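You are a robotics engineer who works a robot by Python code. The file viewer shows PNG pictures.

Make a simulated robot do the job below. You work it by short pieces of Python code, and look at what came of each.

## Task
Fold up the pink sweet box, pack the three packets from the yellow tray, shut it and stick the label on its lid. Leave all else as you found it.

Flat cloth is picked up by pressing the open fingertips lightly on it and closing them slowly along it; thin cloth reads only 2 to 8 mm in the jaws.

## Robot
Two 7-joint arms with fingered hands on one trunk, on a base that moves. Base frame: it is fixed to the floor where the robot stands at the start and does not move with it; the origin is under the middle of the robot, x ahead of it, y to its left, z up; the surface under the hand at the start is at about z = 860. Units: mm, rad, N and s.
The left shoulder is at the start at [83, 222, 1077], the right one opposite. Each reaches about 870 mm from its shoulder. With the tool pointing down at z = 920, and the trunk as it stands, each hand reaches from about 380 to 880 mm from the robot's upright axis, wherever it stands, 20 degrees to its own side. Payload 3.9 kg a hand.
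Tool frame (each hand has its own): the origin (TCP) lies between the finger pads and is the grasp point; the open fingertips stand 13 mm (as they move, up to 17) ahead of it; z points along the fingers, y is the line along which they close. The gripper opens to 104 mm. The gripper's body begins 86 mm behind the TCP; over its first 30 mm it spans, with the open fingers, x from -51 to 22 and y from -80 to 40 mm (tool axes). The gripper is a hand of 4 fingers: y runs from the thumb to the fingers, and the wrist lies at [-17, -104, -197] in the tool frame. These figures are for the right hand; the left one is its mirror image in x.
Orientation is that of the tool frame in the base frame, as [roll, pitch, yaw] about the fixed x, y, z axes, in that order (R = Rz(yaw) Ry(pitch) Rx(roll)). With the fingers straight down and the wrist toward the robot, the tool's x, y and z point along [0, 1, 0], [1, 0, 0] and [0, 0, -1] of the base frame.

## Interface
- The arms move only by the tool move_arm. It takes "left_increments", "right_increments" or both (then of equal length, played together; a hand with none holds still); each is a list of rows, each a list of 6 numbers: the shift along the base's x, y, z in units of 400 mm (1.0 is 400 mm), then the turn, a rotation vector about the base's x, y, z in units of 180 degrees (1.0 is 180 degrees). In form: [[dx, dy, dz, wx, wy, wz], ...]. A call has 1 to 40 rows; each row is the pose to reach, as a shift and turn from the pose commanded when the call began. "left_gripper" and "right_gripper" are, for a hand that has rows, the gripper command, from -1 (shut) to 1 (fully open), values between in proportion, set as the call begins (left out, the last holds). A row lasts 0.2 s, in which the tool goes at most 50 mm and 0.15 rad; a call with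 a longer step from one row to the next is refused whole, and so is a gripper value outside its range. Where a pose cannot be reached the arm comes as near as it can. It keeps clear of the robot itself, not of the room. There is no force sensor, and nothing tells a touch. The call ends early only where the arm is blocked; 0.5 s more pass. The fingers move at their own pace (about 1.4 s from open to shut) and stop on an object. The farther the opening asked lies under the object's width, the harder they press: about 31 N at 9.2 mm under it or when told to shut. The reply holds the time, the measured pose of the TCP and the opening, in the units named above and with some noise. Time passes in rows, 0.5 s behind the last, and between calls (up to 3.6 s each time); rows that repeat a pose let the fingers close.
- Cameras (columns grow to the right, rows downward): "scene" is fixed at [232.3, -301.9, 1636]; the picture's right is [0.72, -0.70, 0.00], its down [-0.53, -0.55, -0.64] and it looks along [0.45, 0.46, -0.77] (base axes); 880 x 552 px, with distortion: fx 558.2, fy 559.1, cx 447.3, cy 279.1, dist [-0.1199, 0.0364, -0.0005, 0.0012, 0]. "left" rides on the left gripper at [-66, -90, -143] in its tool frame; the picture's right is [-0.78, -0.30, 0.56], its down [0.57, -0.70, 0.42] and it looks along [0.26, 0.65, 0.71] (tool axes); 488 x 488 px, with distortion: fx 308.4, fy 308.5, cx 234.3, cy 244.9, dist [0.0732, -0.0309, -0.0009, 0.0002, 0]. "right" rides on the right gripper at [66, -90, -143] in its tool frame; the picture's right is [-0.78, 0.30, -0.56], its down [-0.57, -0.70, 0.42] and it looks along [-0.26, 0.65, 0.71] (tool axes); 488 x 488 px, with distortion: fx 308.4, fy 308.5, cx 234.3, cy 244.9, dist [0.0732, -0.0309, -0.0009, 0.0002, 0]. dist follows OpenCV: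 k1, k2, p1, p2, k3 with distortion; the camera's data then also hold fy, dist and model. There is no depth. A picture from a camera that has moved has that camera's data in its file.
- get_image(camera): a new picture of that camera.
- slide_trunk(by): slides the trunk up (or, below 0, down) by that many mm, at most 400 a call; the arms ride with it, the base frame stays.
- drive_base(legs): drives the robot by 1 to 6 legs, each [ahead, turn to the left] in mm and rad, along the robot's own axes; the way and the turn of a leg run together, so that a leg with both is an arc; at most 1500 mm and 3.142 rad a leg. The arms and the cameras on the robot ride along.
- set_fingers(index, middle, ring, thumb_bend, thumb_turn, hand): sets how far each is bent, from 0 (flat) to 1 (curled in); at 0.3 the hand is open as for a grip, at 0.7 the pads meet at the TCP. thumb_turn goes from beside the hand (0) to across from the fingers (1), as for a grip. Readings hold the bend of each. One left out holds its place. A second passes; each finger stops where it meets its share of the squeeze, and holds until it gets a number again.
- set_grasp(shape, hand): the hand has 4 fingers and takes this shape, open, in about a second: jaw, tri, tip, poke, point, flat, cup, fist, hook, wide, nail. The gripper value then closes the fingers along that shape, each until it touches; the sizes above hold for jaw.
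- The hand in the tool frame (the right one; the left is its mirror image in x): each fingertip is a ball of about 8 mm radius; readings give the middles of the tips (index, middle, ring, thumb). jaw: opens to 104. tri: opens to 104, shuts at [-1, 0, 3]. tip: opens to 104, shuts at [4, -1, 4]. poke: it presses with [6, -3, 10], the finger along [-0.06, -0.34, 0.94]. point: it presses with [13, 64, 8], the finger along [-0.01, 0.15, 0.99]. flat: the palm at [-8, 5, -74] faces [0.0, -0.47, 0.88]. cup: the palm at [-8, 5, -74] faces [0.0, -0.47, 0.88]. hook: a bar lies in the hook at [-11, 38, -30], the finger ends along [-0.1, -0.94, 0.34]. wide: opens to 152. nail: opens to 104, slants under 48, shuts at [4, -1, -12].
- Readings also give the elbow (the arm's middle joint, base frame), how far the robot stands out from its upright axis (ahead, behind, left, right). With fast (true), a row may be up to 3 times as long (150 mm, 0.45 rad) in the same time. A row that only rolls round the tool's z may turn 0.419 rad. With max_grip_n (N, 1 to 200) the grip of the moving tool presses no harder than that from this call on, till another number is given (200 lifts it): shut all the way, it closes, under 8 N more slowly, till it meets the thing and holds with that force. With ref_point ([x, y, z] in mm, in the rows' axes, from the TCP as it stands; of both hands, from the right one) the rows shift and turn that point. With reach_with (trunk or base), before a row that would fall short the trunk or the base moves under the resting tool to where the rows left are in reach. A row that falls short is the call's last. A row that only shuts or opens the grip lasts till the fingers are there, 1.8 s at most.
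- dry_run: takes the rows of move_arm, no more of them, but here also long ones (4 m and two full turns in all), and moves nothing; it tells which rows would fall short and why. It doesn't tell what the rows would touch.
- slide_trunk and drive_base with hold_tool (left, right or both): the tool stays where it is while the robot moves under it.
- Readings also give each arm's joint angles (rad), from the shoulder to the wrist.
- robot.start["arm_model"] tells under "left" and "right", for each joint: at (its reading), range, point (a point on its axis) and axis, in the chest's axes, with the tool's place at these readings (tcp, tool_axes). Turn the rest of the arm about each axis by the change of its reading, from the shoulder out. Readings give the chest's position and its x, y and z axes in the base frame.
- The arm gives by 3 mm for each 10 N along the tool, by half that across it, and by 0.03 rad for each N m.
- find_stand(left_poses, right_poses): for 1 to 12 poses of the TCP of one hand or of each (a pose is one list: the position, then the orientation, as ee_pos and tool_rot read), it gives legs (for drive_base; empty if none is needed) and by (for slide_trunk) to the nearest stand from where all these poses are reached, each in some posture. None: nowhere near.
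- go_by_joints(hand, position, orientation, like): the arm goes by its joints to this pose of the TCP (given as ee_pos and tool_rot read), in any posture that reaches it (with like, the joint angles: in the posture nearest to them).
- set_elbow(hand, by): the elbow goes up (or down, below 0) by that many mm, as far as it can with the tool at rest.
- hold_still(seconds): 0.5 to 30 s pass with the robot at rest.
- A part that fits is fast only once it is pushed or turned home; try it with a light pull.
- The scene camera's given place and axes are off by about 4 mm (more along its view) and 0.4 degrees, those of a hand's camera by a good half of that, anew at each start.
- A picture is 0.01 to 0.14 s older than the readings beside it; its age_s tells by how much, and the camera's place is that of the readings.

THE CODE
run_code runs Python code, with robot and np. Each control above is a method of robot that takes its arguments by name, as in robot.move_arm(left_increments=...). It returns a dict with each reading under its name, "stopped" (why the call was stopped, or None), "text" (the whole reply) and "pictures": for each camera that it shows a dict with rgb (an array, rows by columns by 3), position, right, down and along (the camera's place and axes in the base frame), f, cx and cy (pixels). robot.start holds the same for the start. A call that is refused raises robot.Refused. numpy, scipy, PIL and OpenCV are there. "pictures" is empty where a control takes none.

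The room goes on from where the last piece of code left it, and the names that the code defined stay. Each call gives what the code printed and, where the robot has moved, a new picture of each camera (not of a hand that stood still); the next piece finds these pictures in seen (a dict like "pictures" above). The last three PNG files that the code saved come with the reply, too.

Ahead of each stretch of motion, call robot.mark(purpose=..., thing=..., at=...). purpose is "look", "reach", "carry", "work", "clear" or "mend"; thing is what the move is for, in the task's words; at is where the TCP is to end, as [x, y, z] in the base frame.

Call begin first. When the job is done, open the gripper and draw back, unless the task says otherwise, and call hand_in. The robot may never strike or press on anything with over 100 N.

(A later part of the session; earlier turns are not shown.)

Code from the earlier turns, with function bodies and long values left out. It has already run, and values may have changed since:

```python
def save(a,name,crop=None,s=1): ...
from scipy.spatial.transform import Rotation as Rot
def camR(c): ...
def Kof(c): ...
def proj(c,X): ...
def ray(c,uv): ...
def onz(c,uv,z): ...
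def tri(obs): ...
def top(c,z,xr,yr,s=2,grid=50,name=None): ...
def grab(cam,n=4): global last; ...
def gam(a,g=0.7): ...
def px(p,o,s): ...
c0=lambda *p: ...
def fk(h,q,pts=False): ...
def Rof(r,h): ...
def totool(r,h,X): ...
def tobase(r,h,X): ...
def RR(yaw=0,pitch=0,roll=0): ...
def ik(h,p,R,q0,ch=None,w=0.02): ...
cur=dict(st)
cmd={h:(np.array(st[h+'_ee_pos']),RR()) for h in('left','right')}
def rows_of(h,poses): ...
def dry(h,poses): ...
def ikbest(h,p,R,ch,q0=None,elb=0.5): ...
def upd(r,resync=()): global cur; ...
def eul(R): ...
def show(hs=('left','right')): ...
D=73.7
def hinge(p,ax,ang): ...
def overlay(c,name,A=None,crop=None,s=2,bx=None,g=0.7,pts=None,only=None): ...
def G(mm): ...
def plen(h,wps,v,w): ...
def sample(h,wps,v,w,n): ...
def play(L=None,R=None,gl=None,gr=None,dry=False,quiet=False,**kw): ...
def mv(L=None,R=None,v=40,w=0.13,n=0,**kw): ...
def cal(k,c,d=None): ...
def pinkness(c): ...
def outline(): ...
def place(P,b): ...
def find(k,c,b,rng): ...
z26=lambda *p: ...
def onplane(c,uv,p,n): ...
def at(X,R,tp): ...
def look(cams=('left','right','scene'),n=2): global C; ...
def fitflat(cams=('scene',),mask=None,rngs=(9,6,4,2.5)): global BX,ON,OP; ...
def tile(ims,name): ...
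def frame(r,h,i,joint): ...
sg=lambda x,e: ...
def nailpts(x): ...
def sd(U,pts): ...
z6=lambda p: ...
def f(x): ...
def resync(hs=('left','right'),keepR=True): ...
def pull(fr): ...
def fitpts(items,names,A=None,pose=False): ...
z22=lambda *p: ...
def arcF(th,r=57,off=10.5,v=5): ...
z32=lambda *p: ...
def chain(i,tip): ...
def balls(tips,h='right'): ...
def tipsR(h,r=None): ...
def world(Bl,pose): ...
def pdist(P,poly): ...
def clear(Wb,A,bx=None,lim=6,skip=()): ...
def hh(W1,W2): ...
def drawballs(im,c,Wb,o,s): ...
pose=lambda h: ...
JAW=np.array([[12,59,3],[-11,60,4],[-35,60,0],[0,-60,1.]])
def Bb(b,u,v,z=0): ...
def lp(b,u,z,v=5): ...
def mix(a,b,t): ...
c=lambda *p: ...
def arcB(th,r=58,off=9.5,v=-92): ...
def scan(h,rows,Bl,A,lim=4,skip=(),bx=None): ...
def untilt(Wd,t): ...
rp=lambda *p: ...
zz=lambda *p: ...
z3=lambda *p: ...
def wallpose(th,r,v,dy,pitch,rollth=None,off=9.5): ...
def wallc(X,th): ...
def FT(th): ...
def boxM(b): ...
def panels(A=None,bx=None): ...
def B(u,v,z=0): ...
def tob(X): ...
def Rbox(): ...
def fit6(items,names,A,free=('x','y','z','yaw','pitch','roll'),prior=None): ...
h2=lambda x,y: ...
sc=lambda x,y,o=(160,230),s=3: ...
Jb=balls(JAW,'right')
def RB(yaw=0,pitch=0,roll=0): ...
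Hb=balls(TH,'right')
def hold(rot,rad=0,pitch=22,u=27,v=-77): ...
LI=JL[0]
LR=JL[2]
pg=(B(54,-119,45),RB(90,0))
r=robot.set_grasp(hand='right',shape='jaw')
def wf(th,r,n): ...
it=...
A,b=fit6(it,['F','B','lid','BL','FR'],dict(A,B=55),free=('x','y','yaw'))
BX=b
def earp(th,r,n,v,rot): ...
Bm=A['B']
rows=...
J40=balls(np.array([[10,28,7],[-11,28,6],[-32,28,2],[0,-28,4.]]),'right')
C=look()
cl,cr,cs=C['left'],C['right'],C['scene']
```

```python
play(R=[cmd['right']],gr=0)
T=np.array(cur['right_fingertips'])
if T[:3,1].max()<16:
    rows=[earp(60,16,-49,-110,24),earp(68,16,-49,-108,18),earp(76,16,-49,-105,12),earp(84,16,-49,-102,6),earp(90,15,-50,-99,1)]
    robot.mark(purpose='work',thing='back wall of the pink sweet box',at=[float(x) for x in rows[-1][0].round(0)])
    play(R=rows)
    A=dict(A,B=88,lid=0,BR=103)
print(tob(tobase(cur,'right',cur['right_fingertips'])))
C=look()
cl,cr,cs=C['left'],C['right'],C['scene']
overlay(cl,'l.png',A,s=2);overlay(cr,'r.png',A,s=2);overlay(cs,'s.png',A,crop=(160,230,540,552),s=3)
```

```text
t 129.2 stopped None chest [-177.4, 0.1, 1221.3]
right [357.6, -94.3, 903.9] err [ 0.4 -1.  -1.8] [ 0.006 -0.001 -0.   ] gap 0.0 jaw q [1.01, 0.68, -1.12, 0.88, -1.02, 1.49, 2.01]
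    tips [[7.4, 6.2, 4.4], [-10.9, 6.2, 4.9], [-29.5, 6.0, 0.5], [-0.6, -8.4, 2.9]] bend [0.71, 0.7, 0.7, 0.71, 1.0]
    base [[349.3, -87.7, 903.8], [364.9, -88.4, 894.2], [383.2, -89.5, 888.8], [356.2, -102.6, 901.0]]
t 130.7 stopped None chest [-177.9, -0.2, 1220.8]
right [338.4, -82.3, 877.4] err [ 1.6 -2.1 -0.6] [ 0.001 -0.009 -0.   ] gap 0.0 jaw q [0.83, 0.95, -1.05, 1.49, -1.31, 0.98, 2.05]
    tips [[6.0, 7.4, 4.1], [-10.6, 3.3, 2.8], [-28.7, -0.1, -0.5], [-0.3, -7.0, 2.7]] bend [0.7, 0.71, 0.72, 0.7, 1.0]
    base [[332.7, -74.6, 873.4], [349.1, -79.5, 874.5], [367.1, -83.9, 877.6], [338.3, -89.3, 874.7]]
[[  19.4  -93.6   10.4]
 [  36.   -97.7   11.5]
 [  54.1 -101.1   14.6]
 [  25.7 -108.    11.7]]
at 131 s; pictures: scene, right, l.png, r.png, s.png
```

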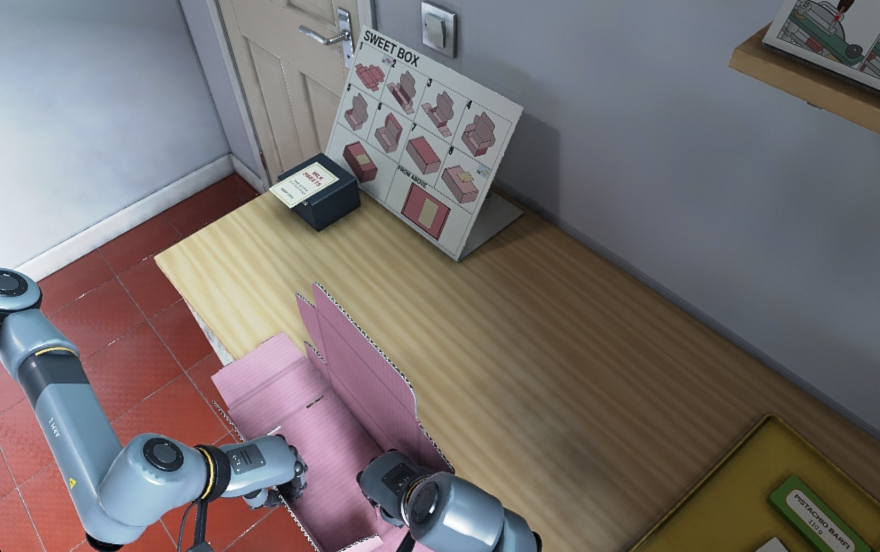

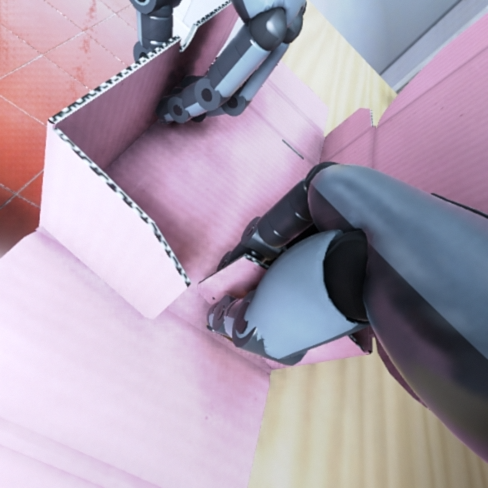

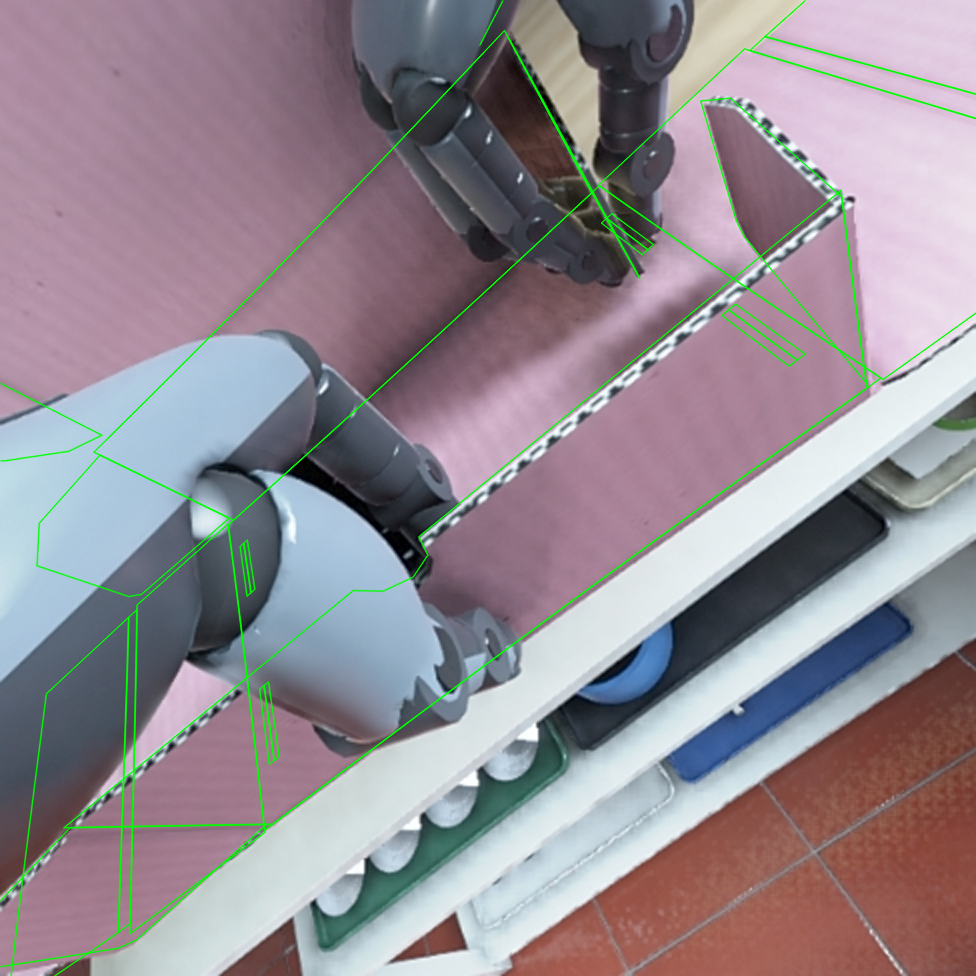

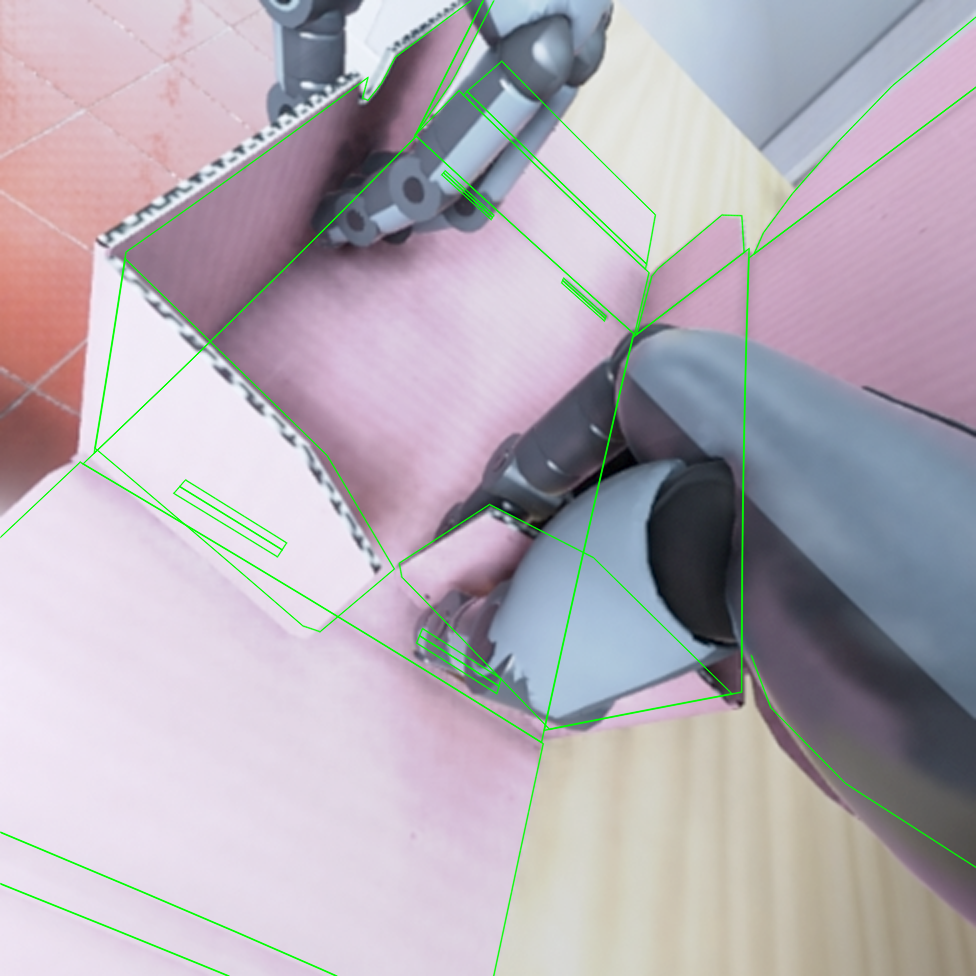

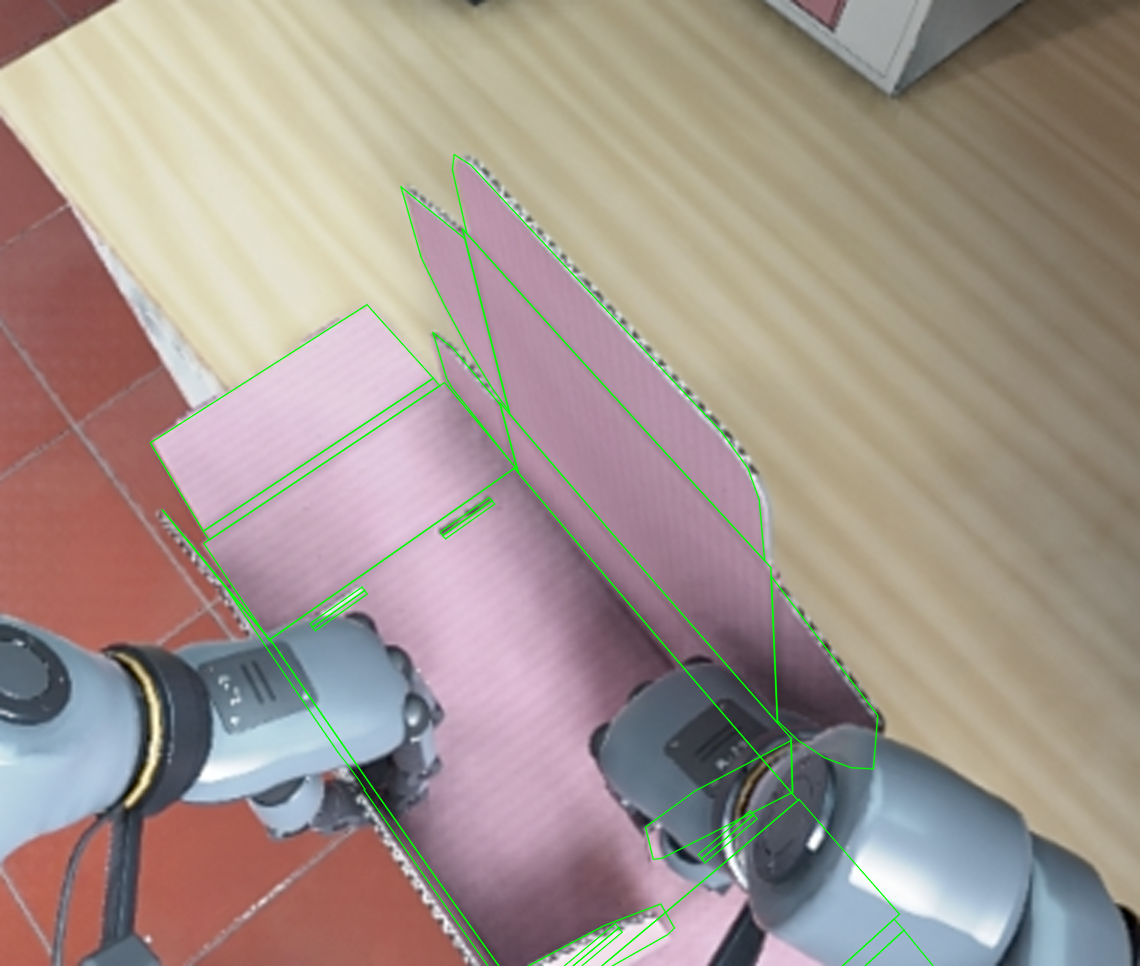

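```python
BX.update(yaw=-3.4,x=317.7,y=19.3)
piv=B(25,-100,0);Mz=Rot.from_euler('z',4,degrees=True).as_matrix();sh=np.array([2,0,0.])
def rotp(p,f=1): M=Rot.from_euler('z',4*f,degrees=True).as_matrix();return (piv+M@(p[0]-piv)+sh*f,M@p[1])
Lr=[rotp(cmd['left'],.5),rotp(cmd['left'],1)]
c=piv+Mz@(np.array([BX['x'],BX['y'],863])-piv)+sh;BX.update(x=c[0],y=c[1],yaw=BX['yaw']+4)
Rr=[(B(25,-98,15.5),RB(88,0,2)),(B(25,-95,15),RB(88,0,3)),(B(25,-94,9),RB(88,0,4)),(B(25,-94,3),RB(88,0,4))]
robot.mark(purpose='work',thing='base of the pink sweet box (hold it down)',at=[float(x) for x in Rr[-1][0].round(0)])
play(L=Lr,R=Rr)
print(BX,tob(tobase(cur,'right',cur['right_fingertips'])))
C=look()
cl,cr,cs=C['left'],C['right'],C['scene']
A=dict(A,B=91,BR=110)
overlay(cl,'l.png',A,s=2);overlay(cr,'r.png',A,s=2);overlay(cs,'s.png',A,crop=(160,230,540,552),s=3)
```

```text
t 132.1 stopped None chest [-178.2, -0.8, 1221.3]
left [240.8, 22.0, 885.6] err [-1.6  0.4 -1.4] [ 0.006 -0.002 -0.005] gap 1.1 wide q [0.76, 0.81, -1.41, 2.31, 0.19, -1.54, 1.61]
    tips [[-6.9, 3.1, 1.8], [11.0, 3.5, 1.9], [30.4, 0.6, 0.0], [0.4, -11.3, 2.0]] bend [0.72, 0.72, 0.72, 0.67, 1.0]
    base [[243.5, 14.9, 883.8], [244.9, 32.8, 883.8], [243.1, 52.3, 885.8], [229.5, 23.1, 883.6]]
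right [341.4, -78.0, 875.8] err [ 2.7 -2.   9.8] [ 0.003 -0.023 -0.006] gap 0.0 jaw q [0.85, 0.91, -1.06, 1.42, -1.28, 1.03, 2.01]
    tips [[6.0, 7.4, 4.1], [-11.0, 3.2, 2.9], [-29.5, -0.6, -1.6], [1.5, -6.6, 1.6]] bend [0.7, 0.72, 0.73, 0.7, 1.0]
    base [[335.4, -70.4, 872.0], [352.3, -75.1, 872.4], [370.9, -79.5, 876.0], [339.6, -84.5, 874.2]]
{'x': np.float64(312.67955069473555), 'y': np.float64(17.726080201869493), 'z': 863.0, 'yaw': 0.6000000000000001, 'pitch': 0.0, 'roll': 0.0} [[  21.8  -88.4    9. ]
 [  38.7  -93.3    9.4]
 [  57.2  -97.8   13. ]
 [  25.9 -102.5   11.2]]
at 132 s; pictures: scene, right, left, l.png, r.png, s.png
```

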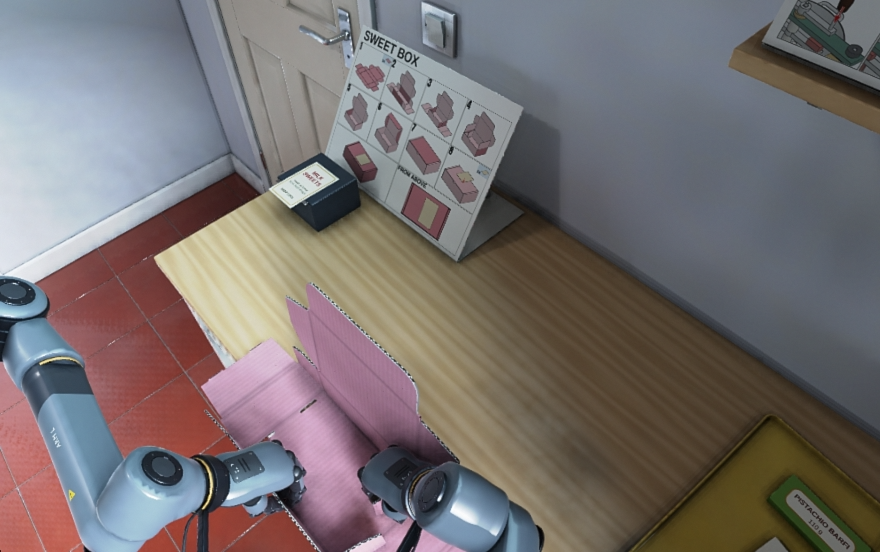

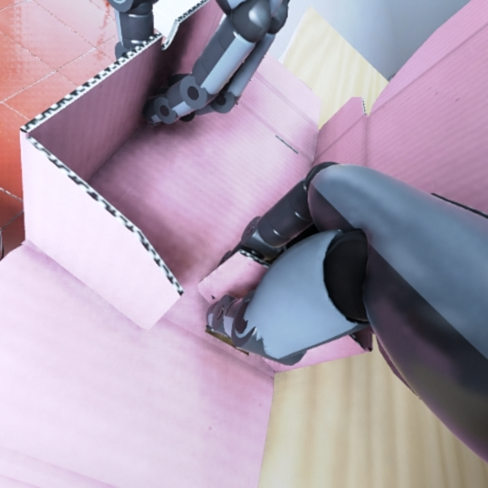

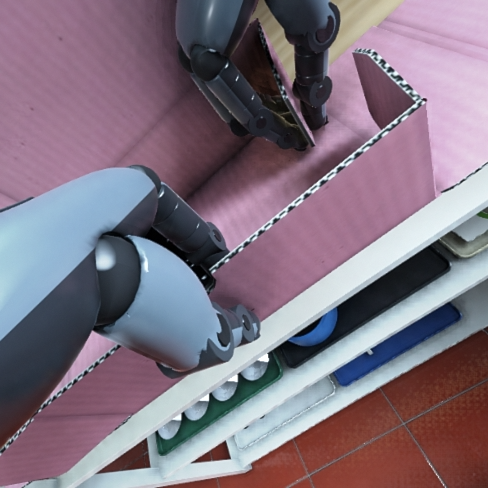

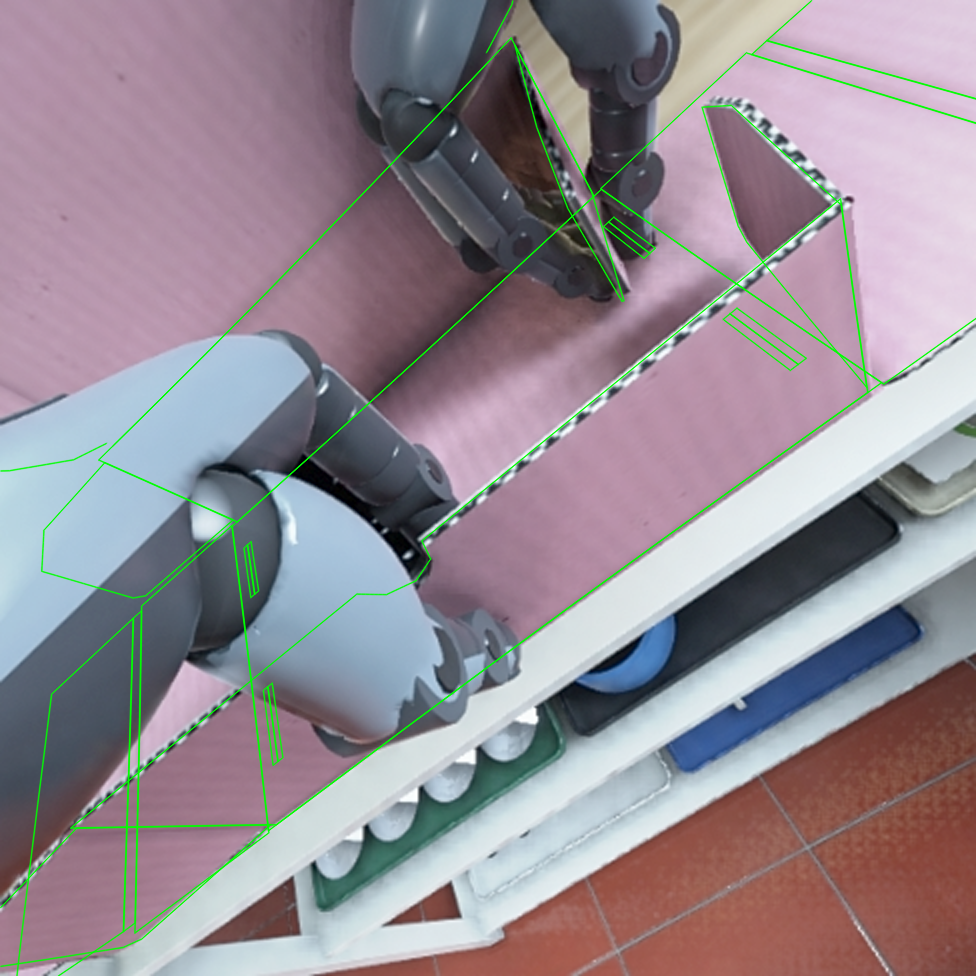

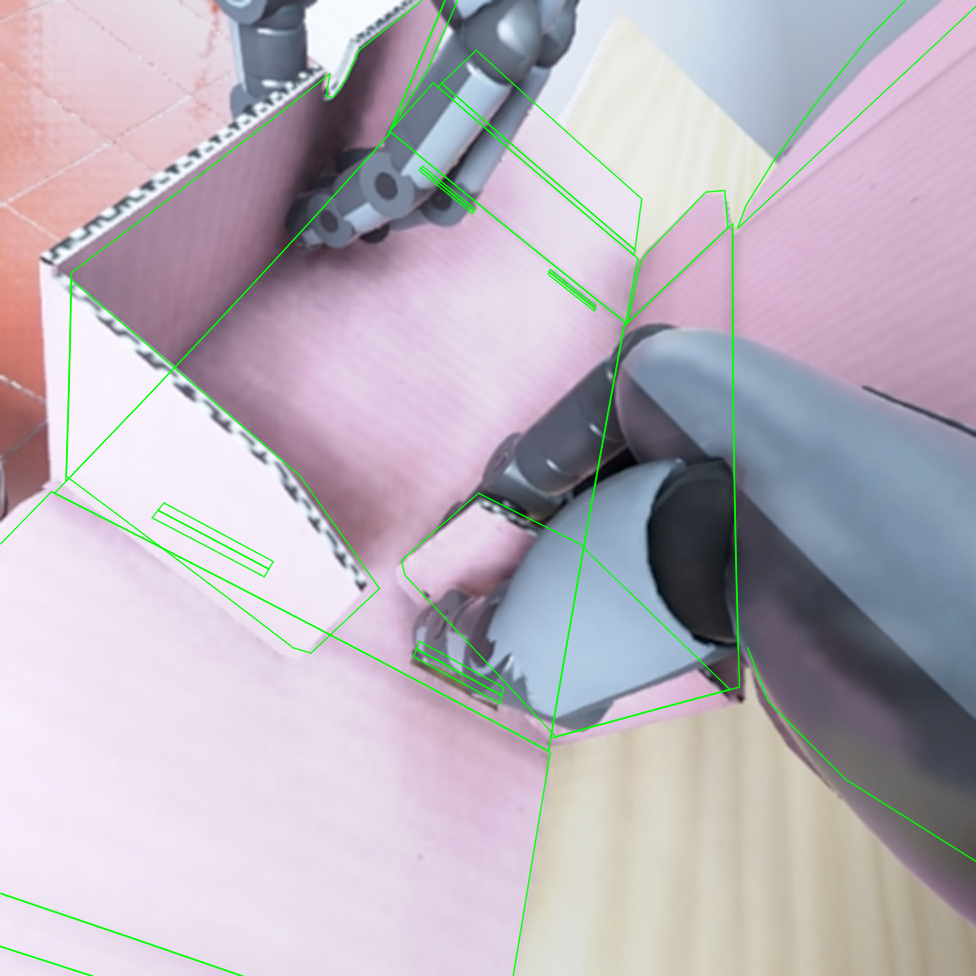

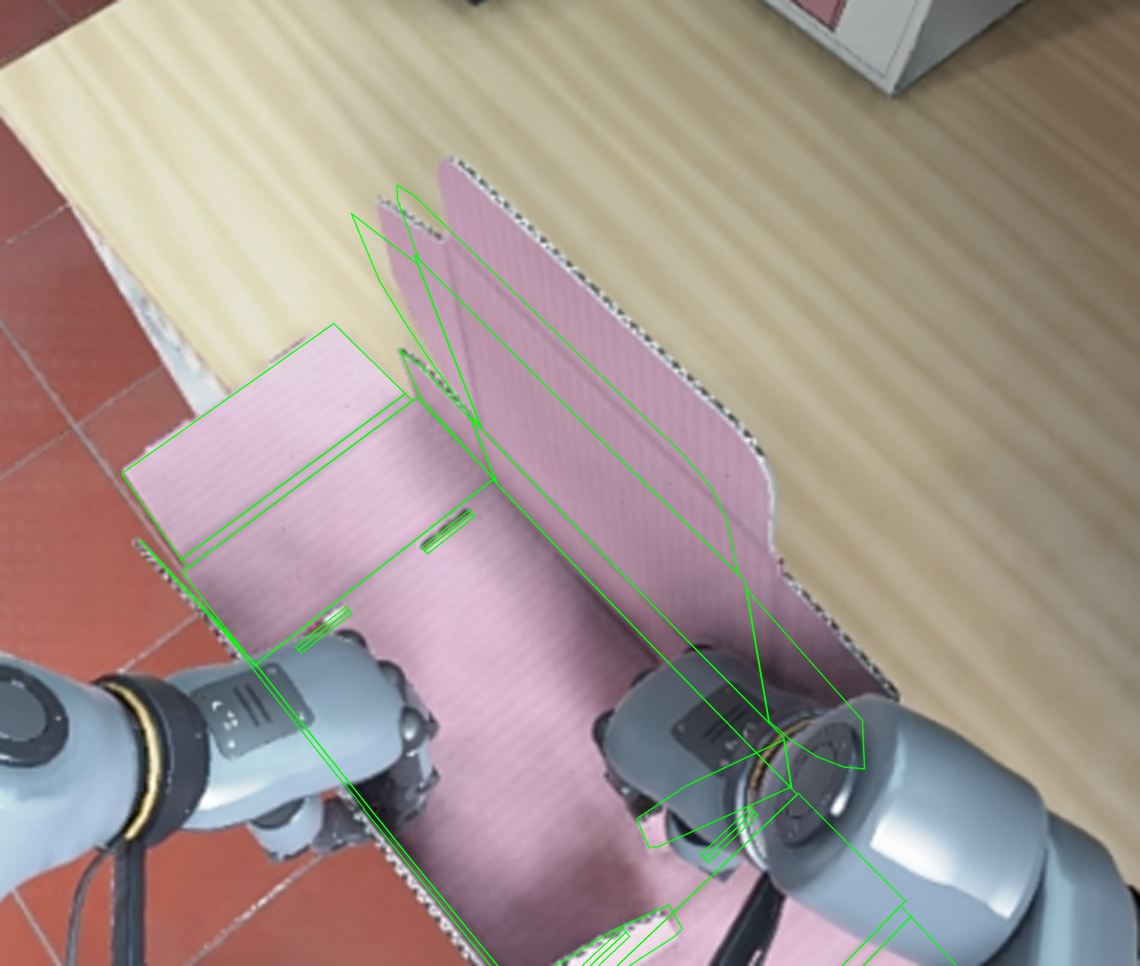

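```python
A=dict(A,B=90,lid=-4,BL=0,FL=-4)
JbL=balls(JAW,'left')
RL=RB(-90)
wps=[(cmd['left'][0]+[10,45,50],RB(-4)),(B(-40,130,100),RB(-30)),(B(-10,225,90),RB(-68)),(B(50,262,55),RB(-90)),at(B(98,198,24),RL,LI)]
rows=sample('left',wps,45,0.14,15)
print([round(Rot.from_matrix(a_[1]@b_[1].T).magnitude(),2) for a_,b_ in zip([cmd['left']]+rows,rows)],[round(float(np.linalg.norm(a_[0]-b_[0]))) for a_,b_ in zip([cmd['left']]+rows,rows)])
scan('left',rows,JbL,dict(A,F=80),lim=8)
Wr=world(balls(tipsR('right'),'right'),pose('right'))
print(min([hh(world(JbL,p),Wr) for p in [cmd['left']]+rows],key=lambda x:x[2]))
s1=[at(B(u,v,22),RL,LR) for u,v in[(140,174),(112,166),(84,164),(54,154),(31,134),(25,108),(32,84),(46,68),(46,68)]]
for p in s1: print(hh(world(JbL,p),Wr),clear(world(JbL,p),A,lim=8,skip=('BL',)))
play(L=rows+s1,dry=True)
```

```text
[0.0, 0.05, 0.13, 0.13, 0.13, 0.13, 0.13, 0.13, 0.13, 0.13, 0.13, 0.13, 0.13, 0.05, 0.0] [41, 34, 24, 24, 24, 20, 19, 19, 19, 19, 22, 26, 26, 34, 41]
left 13 {'BL': ('middle2', 6.9)}
('index2', 'index1', 52.9)
('middle2', 'middle1', 221.8) {}
('middle2', 'middle1', 206.9) {}
('middle2', 'middle1', 200.8) {}
('middle2', 'middle1', 190.4) {}
('middle2', 'middle1', 173.2) {}
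('middle2', 'middle1', 149.0) {}
('middle2', 'middle1', 124.1) {}
('middle2', 'middle1', 105.7) {}
('middle2', 'middle1', 105.7) {}
every row is in reach
at 132 s; pictures: scene
```

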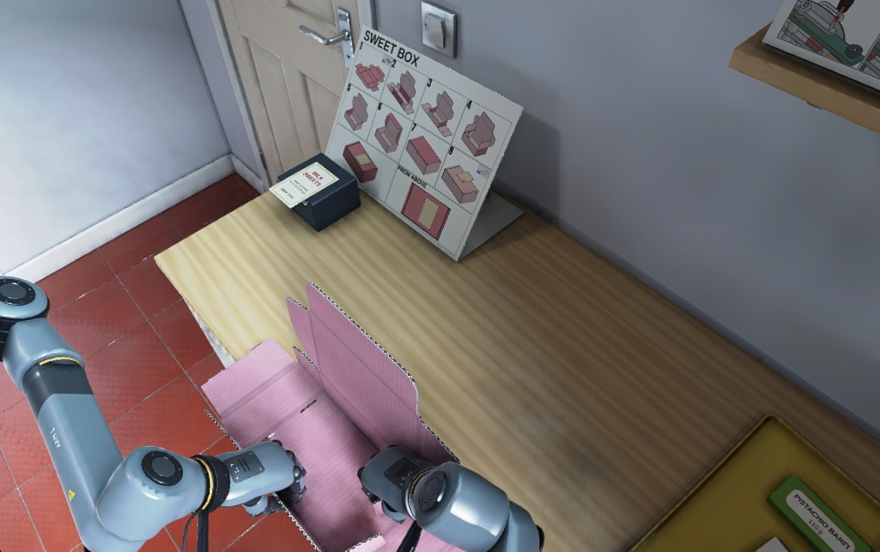

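```python
robot.mark(purpose='reach',thing='left back ear of the pink sweet box',at=[float(x) for x in rows[-1][0].round(0)])
r=robot.set_grasp(hand='left',shape='jaw'); upd(r)
play(L=rows); show(['right'])
C=look()
cl,cr,cs=C['left'],C['right'],C['scene']
A['F']=80
overlay(cl,'l.png',A,s=2);overlay(cr,'r.png',A,s=2);overlay(cs,'s.png',A,crop=(160,230,540,552),s=3)
```

```text
t 137.3 stopped None chest [-177.9, -1.0, 1221.3]
left [420.4, 275.4, 889.1] err [ 0.4 -0.5 -0.9] [ 0.005 -0.003  0.001] gap 95.9 jaw q [0.73, 0.92, -0.6, 1.32, 1.73, -1.41, -1.26]
    tips [[-12.3, 55.6, 3.3], [11.6, 59.3, 4.5], [34.2, 60.0, 0.1], [-0.1, -59.7, 0.9]] bend [0.32, 0.3, 0.3, 0.35, 0.97]
    base [[408.7, 219.7, 885.5], [432.7, 216.3, 884.4], [455.3, 215.8, 888.8], [419.6, 335.1, 888.5]]
t 137.3 stopped None chest [-177.9, -1.0, 1221.3]
right [341.4, -77.6, 875.5] err [ 2.7 -1.6  9.5] [ 0.007 -0.023 -0.003] gap 0.0 jaw q [0.85, 0.91, -1.06, 1.42, -1.28, 1.02, 2.01]
    tips [[6.8, 8.3, 3.5], [-11.0, 3.2, 2.9], [-29.5, -0.6, -1.6], [1.5, -6.6, 1.6]] bend [0.7, 0.72, 0.73, 0.7, 1.0]
    base [[334.7, -69.1, 872.4], [352.3, -74.7, 872.1], [370.9, -79.0, 875.7], [339.6, -84.1, 873.9]]
at 138 s; pictures: scene, left, l.png, r.png, s.png
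```

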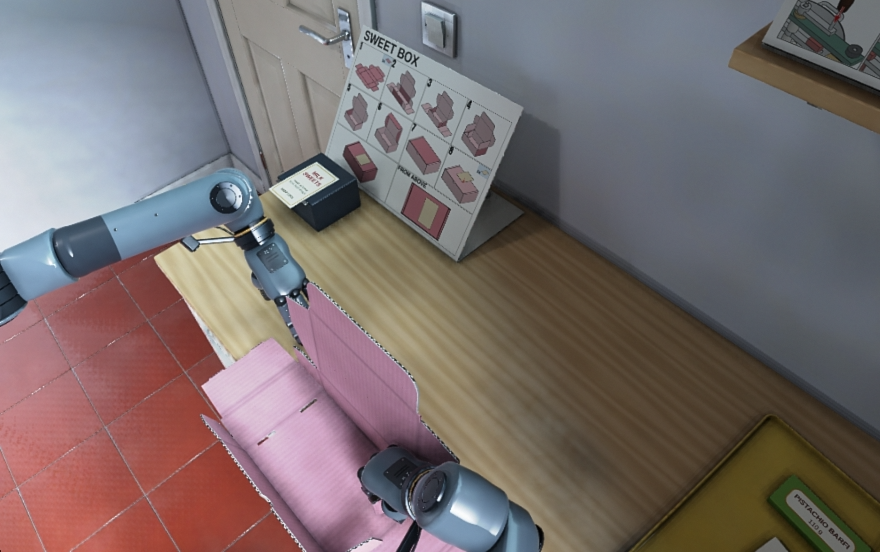

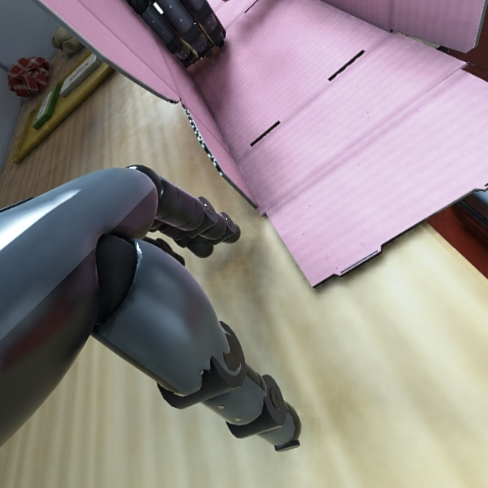

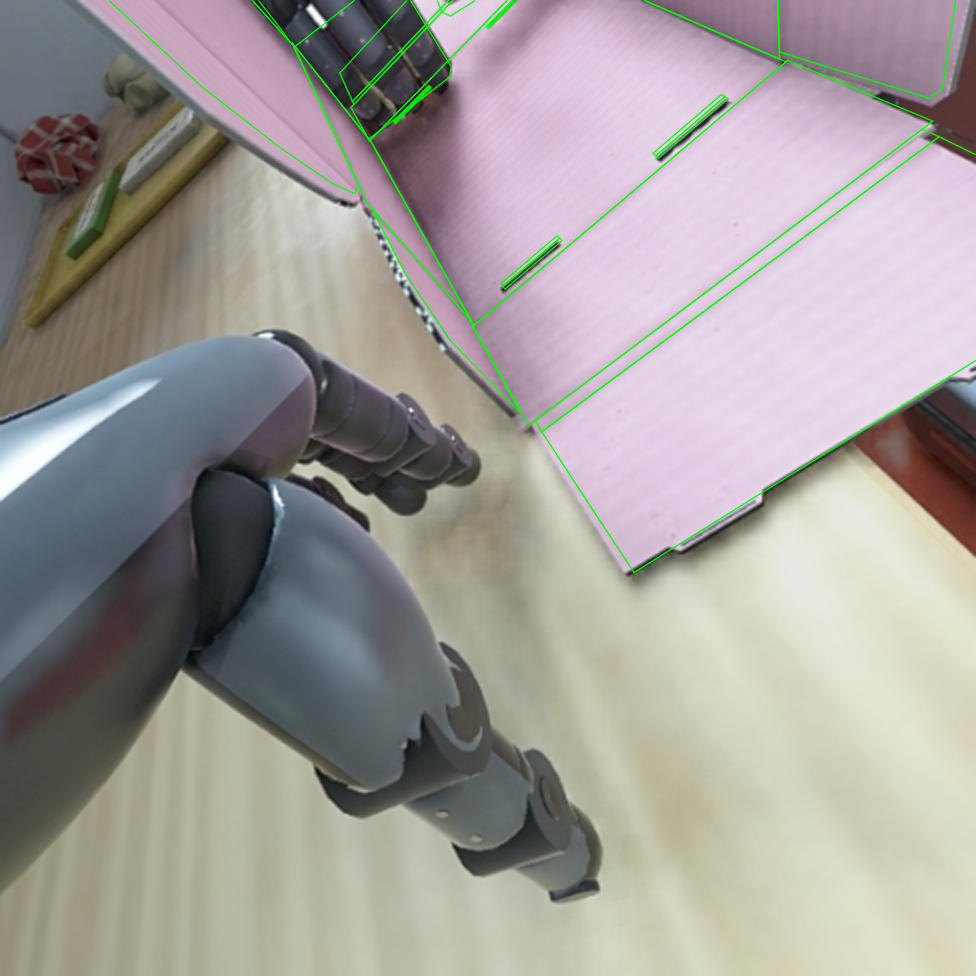

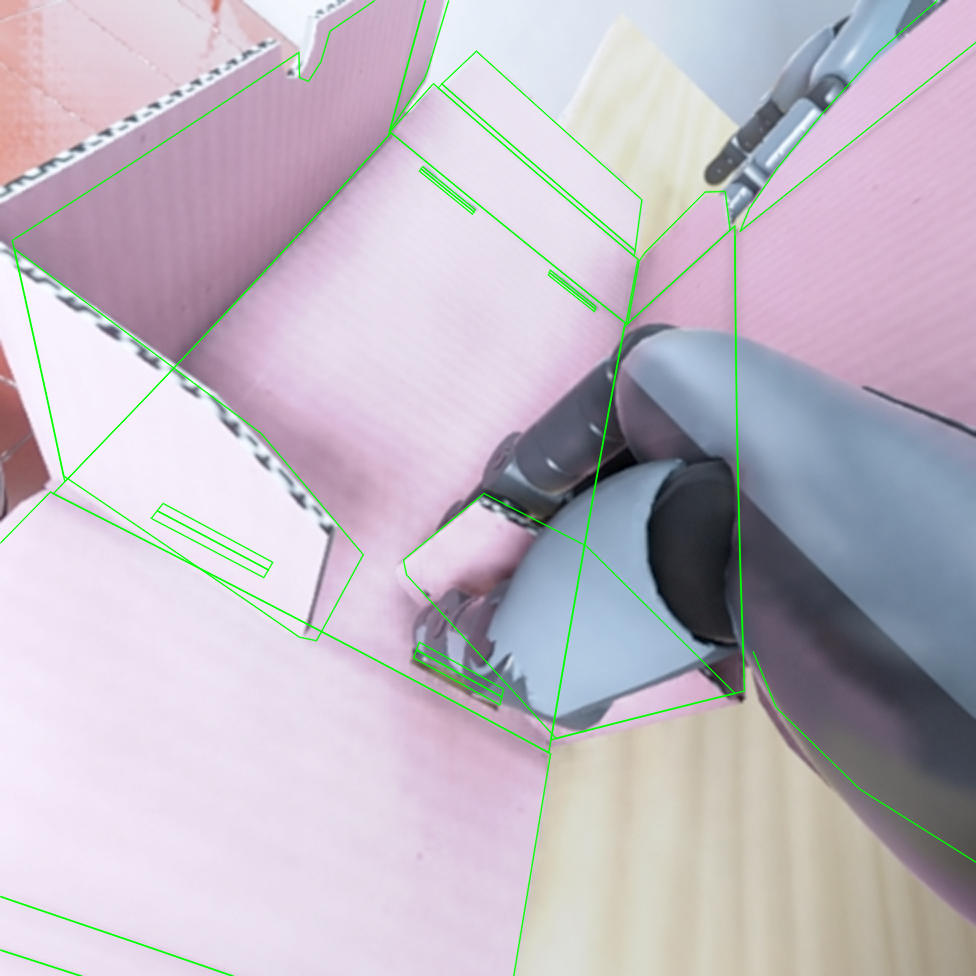

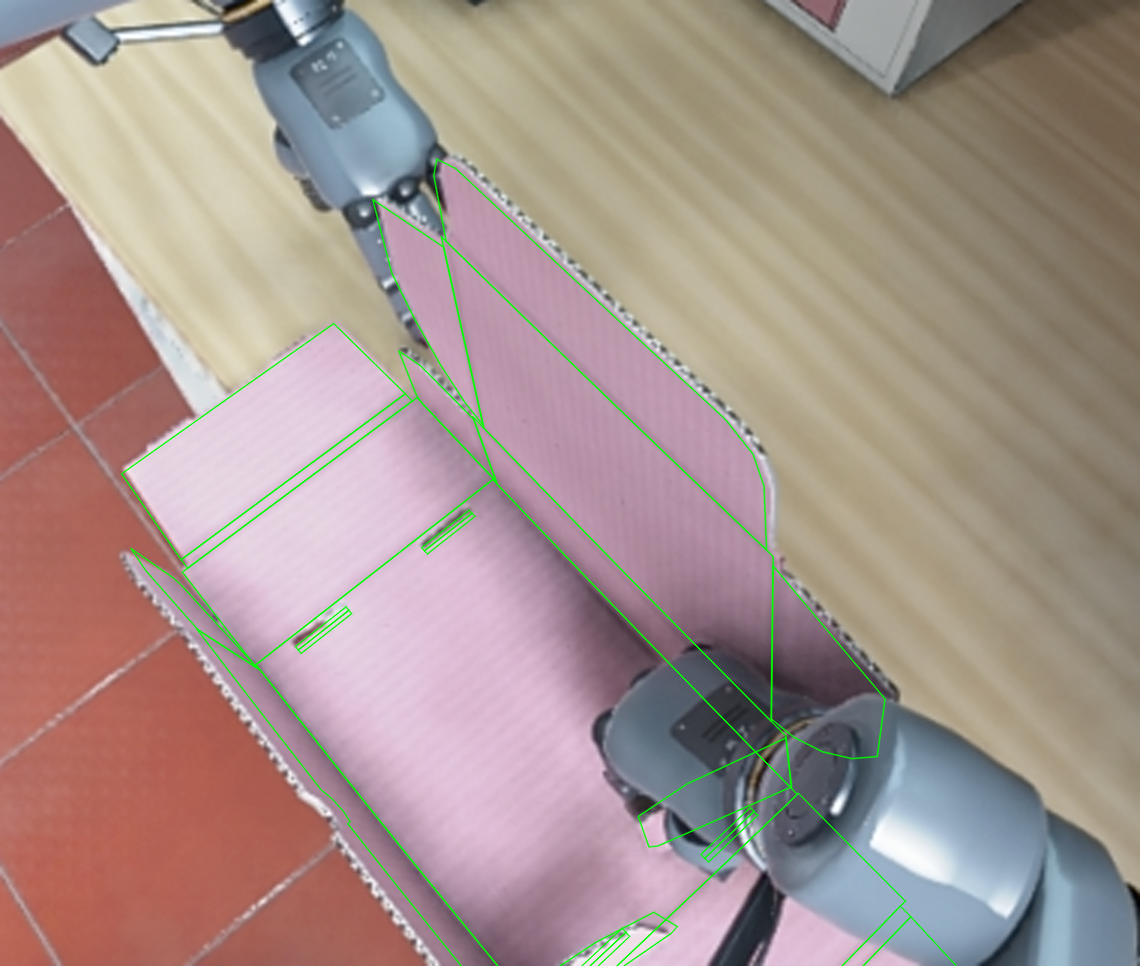

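```python
A['F']=75
ret=[at(B(u,v,22),RL,LR) for u,v in[(32,88),(20,122),(4,160),(-26,192),(-68,203),(-108,196)]]
robot.mark(purpose='work',thing='left back ear of the pink sweet box',at=[float(x) for x in s1[-1][0].round(0)])
if play(L=s1+ret,dry=True):
    play(L=s1+ret); show(['right'])
    C=look()
    cl,cr,cs=C['left'],C['right'],C['scene']
    A['BL']=80
    overlay(cl,'l.png',A,s=2);overlay(cr,'r.png',A,s=2);overlay(cs,'s.png',A,crop=(160,230,540,552),s=3)
```

```text
every row is in reach
t 141.8 stopped None chest [-178.8, -1.3, 1221.2]
left [169.0, 272.6, 884.7] err [ 2.   0.4 -0.3] [ 0.004 -0.004  0.005] gap 95.6 jaw q [-0.26, 1.63, -0.13, 2.3, 1.99, -0.89, -1.18]
    tips [[-11.9, 56.5, 3.4], [10.5, 60.2, 3.3], [35.1, 59.9, 0.7], [-0.1, -59.7, 0.9]] bend [0.31, 0.3, 0.3, 0.35, 0.97]
    base [[158.0, 215.9, 881.0], [180.4, 212.6, 881.2], [205.0, 213.2, 883.9], [168.0, 332.3, 884.0]]
t 141.8 stopped None chest [-178.8, -1.3, 1221.2]
right [339.3, -77.1, 875.8] err [ 0.6 -1.1  9.8] [ 0.005 -0.024 -0.002] gap 0.0 jaw q [0.85, 0.9, -1.06, 1.42, -1.28, 1.03, 2.01]
    tips [[6.8, 8.3, 3.5], [-11.0, 3.2, 2.9], [-29.5, -0.6, -1.6], [1.5, -6.6, 1.6]] bend [0.7, 0.71, 0.73, 0.7, 1.0]
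    base [[332.6, -68.6, 872.7], [350.2, -74.2, 872.4], [368.8, -78.5, 876.0], [337.6, -83.6, 874.2]]
at 143 s; pictures: scene, left, l.png, r.png, s.png
```

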